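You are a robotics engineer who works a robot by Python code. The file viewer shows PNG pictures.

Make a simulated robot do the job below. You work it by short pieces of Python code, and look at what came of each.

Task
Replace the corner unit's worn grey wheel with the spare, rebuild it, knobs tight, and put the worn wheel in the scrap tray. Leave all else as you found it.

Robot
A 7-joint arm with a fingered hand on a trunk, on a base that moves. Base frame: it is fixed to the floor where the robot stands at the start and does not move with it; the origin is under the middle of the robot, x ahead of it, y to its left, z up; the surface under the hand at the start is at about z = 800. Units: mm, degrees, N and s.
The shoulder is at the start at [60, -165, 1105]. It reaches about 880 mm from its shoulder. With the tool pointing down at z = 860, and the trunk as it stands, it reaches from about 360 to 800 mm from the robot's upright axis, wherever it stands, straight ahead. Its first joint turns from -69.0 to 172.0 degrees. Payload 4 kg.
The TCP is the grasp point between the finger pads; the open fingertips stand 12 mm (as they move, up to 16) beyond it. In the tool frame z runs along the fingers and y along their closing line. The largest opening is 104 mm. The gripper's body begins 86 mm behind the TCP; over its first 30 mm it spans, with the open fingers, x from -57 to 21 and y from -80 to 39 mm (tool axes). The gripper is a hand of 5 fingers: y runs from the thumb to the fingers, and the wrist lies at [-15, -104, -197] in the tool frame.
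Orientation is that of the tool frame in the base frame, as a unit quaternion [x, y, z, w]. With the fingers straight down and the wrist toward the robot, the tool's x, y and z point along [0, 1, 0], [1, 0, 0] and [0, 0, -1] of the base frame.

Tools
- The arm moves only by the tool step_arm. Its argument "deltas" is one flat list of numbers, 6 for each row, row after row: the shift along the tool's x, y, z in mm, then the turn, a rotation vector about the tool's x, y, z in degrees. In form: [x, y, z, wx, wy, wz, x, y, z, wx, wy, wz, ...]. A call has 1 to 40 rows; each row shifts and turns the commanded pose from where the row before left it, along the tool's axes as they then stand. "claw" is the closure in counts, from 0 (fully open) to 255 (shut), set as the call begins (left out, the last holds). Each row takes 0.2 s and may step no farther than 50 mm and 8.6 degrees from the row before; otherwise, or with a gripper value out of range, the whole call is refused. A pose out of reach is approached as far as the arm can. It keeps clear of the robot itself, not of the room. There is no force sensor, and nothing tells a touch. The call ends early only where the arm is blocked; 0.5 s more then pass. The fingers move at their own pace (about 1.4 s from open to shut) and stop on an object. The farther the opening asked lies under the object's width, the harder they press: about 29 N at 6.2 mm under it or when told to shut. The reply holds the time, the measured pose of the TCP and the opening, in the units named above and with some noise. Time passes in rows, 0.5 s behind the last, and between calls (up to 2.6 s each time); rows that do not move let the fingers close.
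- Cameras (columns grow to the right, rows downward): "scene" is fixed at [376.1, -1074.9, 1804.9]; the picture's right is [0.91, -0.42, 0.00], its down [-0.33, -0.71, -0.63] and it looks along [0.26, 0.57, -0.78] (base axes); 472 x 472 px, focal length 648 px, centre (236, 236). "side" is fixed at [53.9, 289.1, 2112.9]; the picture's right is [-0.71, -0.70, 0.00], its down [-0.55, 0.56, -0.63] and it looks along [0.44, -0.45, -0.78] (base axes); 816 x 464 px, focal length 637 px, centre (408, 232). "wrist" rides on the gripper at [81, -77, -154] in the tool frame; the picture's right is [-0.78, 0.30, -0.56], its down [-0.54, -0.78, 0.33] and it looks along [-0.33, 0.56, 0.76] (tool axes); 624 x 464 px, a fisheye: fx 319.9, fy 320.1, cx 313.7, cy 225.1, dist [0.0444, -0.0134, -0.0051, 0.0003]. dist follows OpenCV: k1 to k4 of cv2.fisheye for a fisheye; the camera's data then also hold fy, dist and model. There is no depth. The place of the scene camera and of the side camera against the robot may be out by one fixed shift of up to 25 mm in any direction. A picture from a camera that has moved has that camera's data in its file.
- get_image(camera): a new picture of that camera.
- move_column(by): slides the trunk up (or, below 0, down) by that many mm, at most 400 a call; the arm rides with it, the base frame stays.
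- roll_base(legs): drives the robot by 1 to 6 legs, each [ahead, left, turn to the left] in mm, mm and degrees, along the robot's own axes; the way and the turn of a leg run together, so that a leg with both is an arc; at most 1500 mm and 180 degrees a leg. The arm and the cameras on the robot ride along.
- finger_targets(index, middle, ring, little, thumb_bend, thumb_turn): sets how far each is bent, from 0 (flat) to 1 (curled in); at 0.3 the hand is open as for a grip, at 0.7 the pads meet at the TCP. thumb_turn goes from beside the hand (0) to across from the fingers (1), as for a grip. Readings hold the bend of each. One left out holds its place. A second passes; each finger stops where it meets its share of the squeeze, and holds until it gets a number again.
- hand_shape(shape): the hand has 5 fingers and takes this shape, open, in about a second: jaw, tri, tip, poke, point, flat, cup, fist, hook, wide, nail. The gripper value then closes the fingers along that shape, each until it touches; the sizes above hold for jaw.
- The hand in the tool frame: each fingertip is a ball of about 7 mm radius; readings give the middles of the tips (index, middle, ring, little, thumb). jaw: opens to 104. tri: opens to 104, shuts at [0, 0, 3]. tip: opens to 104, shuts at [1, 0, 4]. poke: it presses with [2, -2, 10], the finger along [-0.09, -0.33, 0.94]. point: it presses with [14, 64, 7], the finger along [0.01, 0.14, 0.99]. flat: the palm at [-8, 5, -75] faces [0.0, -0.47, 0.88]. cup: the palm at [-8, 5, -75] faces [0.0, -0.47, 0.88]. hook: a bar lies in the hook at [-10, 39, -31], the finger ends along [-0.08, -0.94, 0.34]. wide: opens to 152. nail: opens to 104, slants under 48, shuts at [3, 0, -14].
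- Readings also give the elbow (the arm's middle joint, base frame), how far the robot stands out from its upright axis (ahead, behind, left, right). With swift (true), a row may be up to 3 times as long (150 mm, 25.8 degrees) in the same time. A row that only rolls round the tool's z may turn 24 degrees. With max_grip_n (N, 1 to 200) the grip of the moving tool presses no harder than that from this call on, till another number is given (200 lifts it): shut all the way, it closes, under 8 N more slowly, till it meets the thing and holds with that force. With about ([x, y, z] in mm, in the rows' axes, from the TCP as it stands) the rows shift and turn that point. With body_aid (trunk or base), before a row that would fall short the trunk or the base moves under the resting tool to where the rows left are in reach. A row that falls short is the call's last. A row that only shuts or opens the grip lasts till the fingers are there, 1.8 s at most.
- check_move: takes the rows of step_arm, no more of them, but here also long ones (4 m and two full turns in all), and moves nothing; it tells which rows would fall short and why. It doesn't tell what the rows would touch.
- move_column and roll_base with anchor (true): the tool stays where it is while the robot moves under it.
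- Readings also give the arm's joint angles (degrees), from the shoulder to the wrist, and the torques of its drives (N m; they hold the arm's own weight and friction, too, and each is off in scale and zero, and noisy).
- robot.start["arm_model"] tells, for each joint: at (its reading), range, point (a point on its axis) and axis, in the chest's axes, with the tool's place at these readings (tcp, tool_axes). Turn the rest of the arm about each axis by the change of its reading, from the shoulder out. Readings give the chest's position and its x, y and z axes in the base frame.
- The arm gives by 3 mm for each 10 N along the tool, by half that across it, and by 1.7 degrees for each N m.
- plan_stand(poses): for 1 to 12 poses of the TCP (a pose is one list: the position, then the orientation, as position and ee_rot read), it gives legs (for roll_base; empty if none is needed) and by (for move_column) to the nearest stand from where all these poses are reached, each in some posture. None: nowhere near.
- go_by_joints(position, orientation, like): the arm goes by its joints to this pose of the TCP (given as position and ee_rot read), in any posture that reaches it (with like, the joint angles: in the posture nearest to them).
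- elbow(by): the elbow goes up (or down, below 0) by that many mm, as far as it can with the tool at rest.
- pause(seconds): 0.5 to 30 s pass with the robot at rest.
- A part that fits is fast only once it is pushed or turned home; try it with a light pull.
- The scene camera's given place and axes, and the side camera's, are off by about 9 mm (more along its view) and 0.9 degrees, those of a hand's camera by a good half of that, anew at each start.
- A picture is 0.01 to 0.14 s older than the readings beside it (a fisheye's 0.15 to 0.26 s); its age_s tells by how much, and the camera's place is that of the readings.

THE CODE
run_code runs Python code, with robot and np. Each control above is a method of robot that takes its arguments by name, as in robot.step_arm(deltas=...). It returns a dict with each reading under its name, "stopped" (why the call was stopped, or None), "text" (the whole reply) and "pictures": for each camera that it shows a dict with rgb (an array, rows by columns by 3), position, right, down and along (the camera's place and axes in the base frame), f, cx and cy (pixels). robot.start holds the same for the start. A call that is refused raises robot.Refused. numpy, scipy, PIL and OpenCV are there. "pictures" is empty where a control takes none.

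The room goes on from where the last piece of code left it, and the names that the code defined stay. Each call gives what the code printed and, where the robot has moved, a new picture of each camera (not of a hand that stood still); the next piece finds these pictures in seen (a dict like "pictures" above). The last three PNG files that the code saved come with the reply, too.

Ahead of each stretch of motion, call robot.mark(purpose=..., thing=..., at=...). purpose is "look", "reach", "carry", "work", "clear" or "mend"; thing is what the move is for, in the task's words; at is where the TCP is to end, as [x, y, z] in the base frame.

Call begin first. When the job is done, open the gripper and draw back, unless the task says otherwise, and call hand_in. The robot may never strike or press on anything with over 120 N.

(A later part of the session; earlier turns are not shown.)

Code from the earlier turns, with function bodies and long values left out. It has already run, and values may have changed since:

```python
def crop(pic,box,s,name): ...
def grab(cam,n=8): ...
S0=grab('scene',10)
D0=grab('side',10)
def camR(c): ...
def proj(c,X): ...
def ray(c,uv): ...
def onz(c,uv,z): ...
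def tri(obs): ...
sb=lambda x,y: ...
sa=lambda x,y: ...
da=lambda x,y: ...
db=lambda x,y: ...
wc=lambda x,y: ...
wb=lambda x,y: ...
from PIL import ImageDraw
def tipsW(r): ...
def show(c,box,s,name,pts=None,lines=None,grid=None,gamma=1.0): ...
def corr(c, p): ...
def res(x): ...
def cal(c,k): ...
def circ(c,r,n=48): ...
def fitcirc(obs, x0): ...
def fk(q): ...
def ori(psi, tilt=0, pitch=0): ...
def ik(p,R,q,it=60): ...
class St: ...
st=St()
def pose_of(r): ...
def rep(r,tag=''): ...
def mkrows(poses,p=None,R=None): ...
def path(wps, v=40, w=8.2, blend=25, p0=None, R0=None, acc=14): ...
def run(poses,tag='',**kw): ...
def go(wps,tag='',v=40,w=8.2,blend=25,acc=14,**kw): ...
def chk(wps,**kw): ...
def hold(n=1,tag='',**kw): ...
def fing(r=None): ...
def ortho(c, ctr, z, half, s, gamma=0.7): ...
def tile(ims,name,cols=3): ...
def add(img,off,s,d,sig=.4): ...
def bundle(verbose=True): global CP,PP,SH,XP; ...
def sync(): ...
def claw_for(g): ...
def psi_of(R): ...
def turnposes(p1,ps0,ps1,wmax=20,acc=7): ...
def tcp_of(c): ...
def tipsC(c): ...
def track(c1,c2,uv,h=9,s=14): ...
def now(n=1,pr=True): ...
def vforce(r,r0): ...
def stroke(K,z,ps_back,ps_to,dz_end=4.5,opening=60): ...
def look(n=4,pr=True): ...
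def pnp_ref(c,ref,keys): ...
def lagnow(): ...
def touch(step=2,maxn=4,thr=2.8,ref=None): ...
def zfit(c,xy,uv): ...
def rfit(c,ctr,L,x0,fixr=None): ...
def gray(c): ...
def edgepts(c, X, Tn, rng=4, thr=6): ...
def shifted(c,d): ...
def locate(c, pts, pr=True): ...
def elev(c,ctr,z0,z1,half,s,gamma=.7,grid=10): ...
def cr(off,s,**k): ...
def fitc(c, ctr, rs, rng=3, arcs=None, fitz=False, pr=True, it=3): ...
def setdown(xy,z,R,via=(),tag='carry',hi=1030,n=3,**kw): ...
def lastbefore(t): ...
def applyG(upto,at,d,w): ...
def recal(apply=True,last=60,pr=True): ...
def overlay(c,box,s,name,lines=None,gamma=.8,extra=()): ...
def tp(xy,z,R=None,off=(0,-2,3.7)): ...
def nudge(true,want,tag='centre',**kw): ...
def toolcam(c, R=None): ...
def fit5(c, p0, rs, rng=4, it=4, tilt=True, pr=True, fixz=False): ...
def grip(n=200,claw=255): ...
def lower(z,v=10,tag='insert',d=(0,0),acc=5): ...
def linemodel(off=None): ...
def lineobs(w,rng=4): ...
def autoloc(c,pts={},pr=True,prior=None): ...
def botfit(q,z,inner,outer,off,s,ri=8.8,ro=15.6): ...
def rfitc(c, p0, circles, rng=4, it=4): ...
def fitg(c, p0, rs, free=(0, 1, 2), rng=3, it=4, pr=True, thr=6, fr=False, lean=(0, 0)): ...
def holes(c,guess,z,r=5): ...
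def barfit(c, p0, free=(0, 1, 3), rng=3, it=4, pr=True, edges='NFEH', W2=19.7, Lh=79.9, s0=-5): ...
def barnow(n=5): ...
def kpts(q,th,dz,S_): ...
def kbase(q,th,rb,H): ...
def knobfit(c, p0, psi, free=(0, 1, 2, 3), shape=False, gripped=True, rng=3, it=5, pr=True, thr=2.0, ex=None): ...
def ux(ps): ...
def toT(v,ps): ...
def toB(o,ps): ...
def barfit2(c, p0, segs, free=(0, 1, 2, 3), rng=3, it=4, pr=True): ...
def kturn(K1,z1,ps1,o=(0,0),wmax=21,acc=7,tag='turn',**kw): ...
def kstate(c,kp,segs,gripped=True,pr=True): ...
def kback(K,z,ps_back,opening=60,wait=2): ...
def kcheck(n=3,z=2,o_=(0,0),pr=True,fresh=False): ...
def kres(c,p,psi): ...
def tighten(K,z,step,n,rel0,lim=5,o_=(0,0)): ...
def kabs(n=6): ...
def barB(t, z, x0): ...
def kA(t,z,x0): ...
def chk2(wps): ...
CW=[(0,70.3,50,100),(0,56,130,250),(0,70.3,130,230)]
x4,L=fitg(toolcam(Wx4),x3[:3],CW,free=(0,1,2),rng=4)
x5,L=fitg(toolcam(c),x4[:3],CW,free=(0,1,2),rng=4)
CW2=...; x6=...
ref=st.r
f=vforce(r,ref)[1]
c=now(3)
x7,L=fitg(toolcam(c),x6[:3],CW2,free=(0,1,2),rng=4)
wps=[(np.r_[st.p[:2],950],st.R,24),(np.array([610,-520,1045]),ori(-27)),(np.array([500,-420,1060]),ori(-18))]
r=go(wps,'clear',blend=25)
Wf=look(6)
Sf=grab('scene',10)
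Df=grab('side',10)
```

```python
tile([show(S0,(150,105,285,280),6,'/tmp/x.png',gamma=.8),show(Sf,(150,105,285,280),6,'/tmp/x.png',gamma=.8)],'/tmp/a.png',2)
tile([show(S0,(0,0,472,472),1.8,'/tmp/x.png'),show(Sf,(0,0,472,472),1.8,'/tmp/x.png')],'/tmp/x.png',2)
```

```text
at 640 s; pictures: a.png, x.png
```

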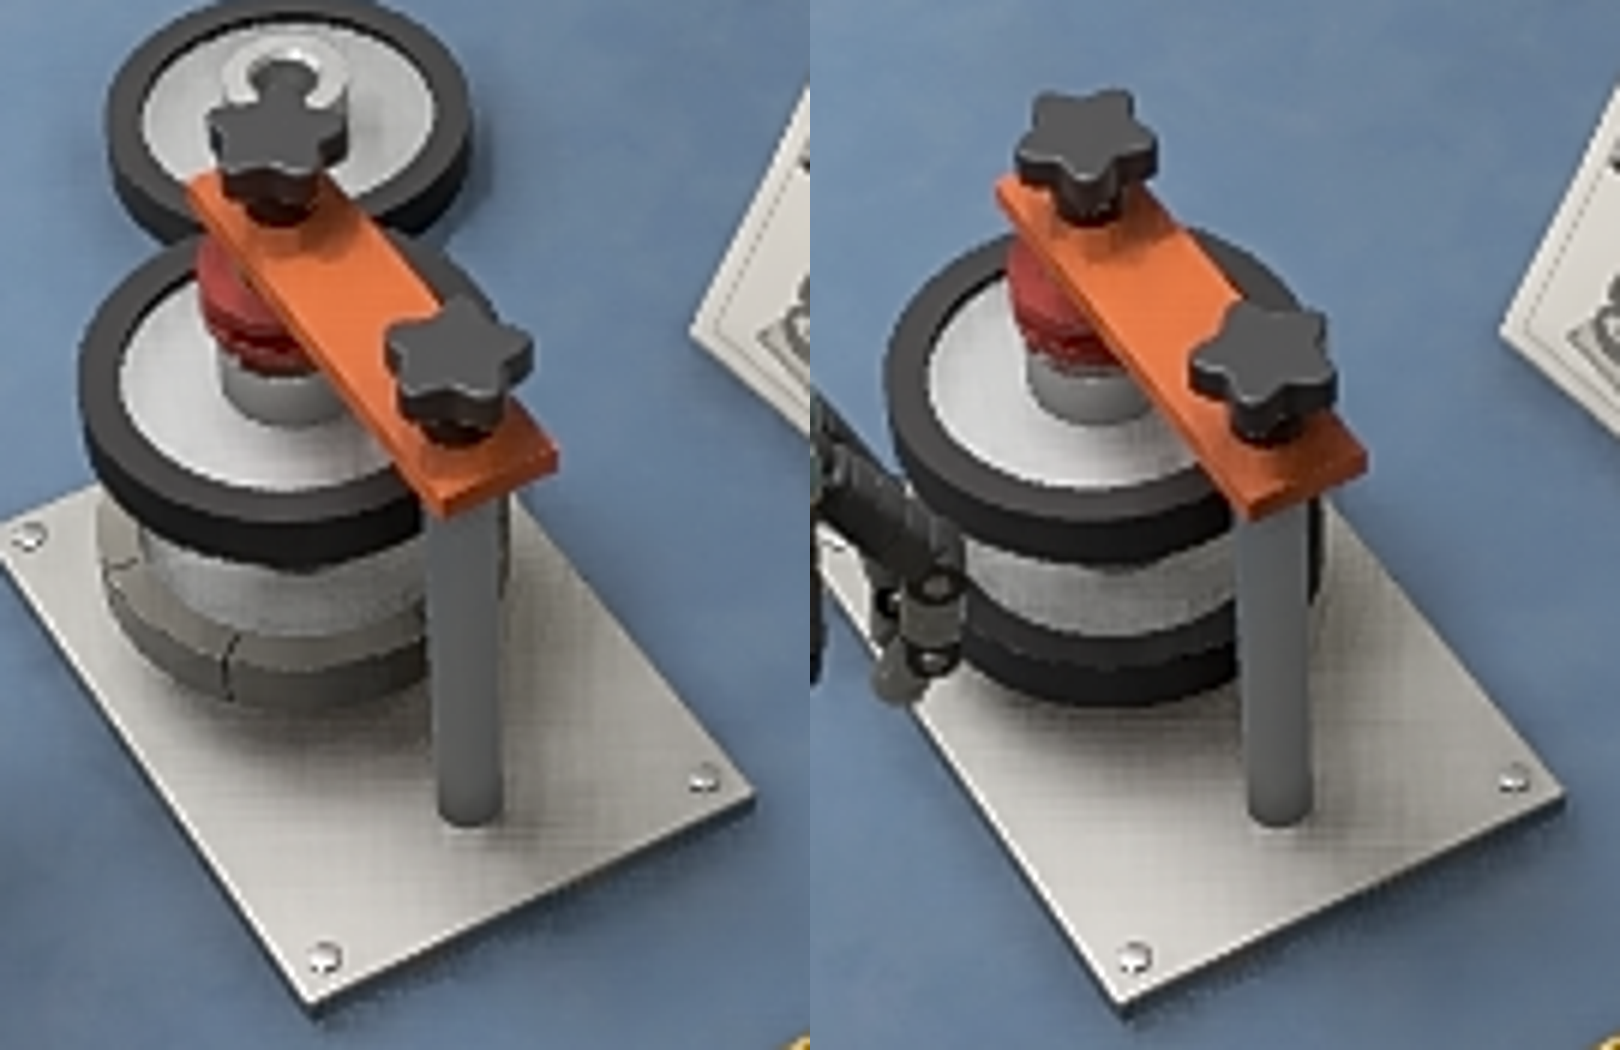

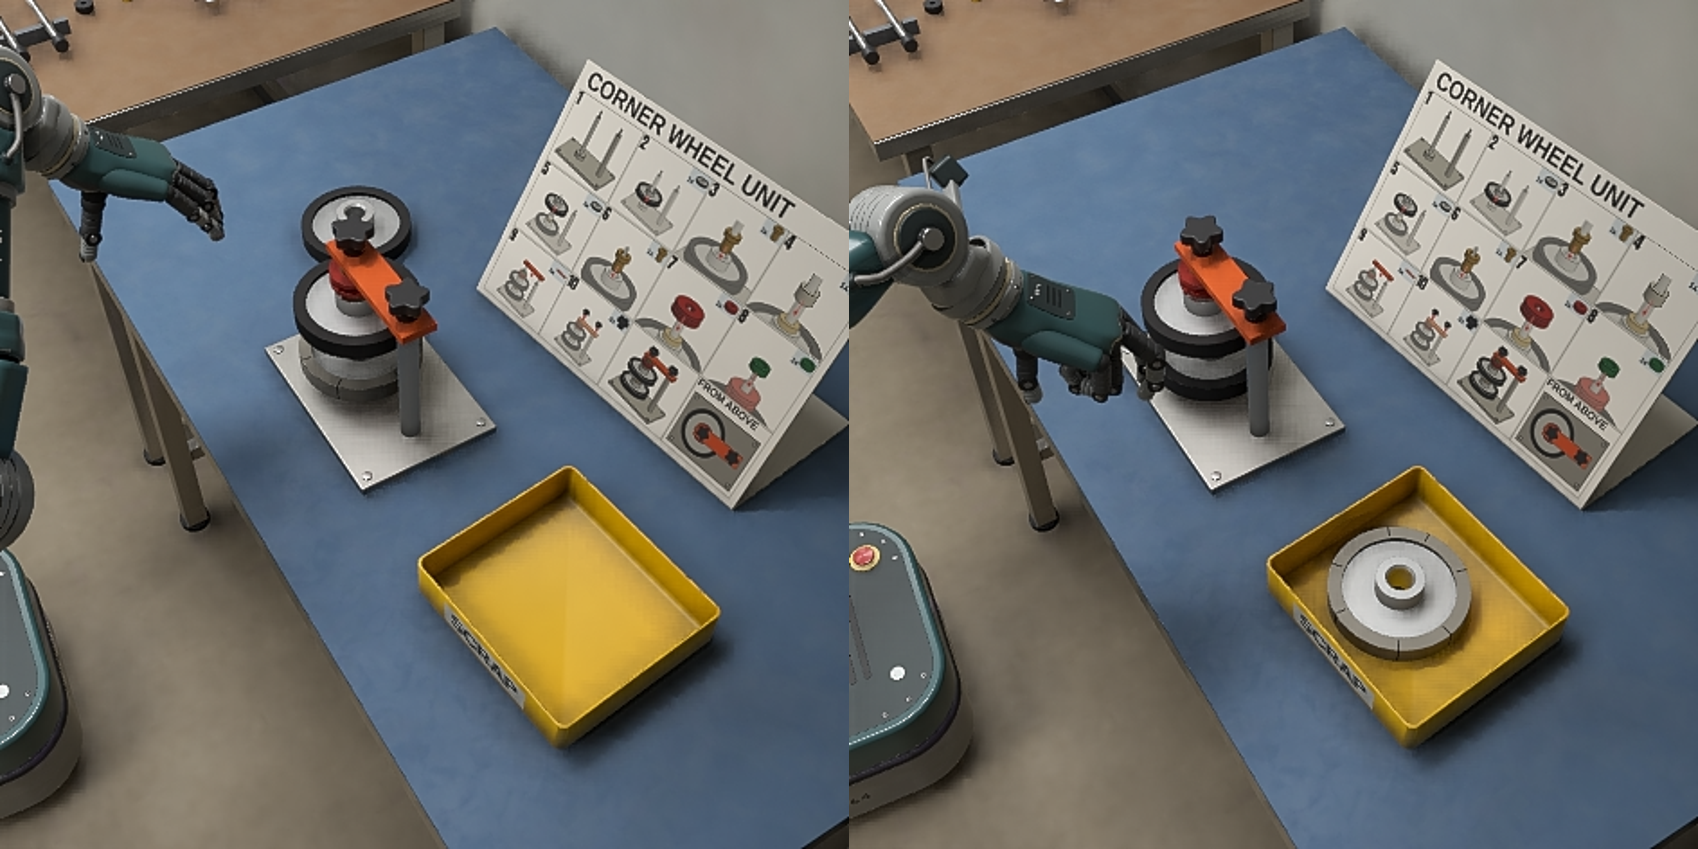

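Request:
hand_in()

```text
Handed in.
```

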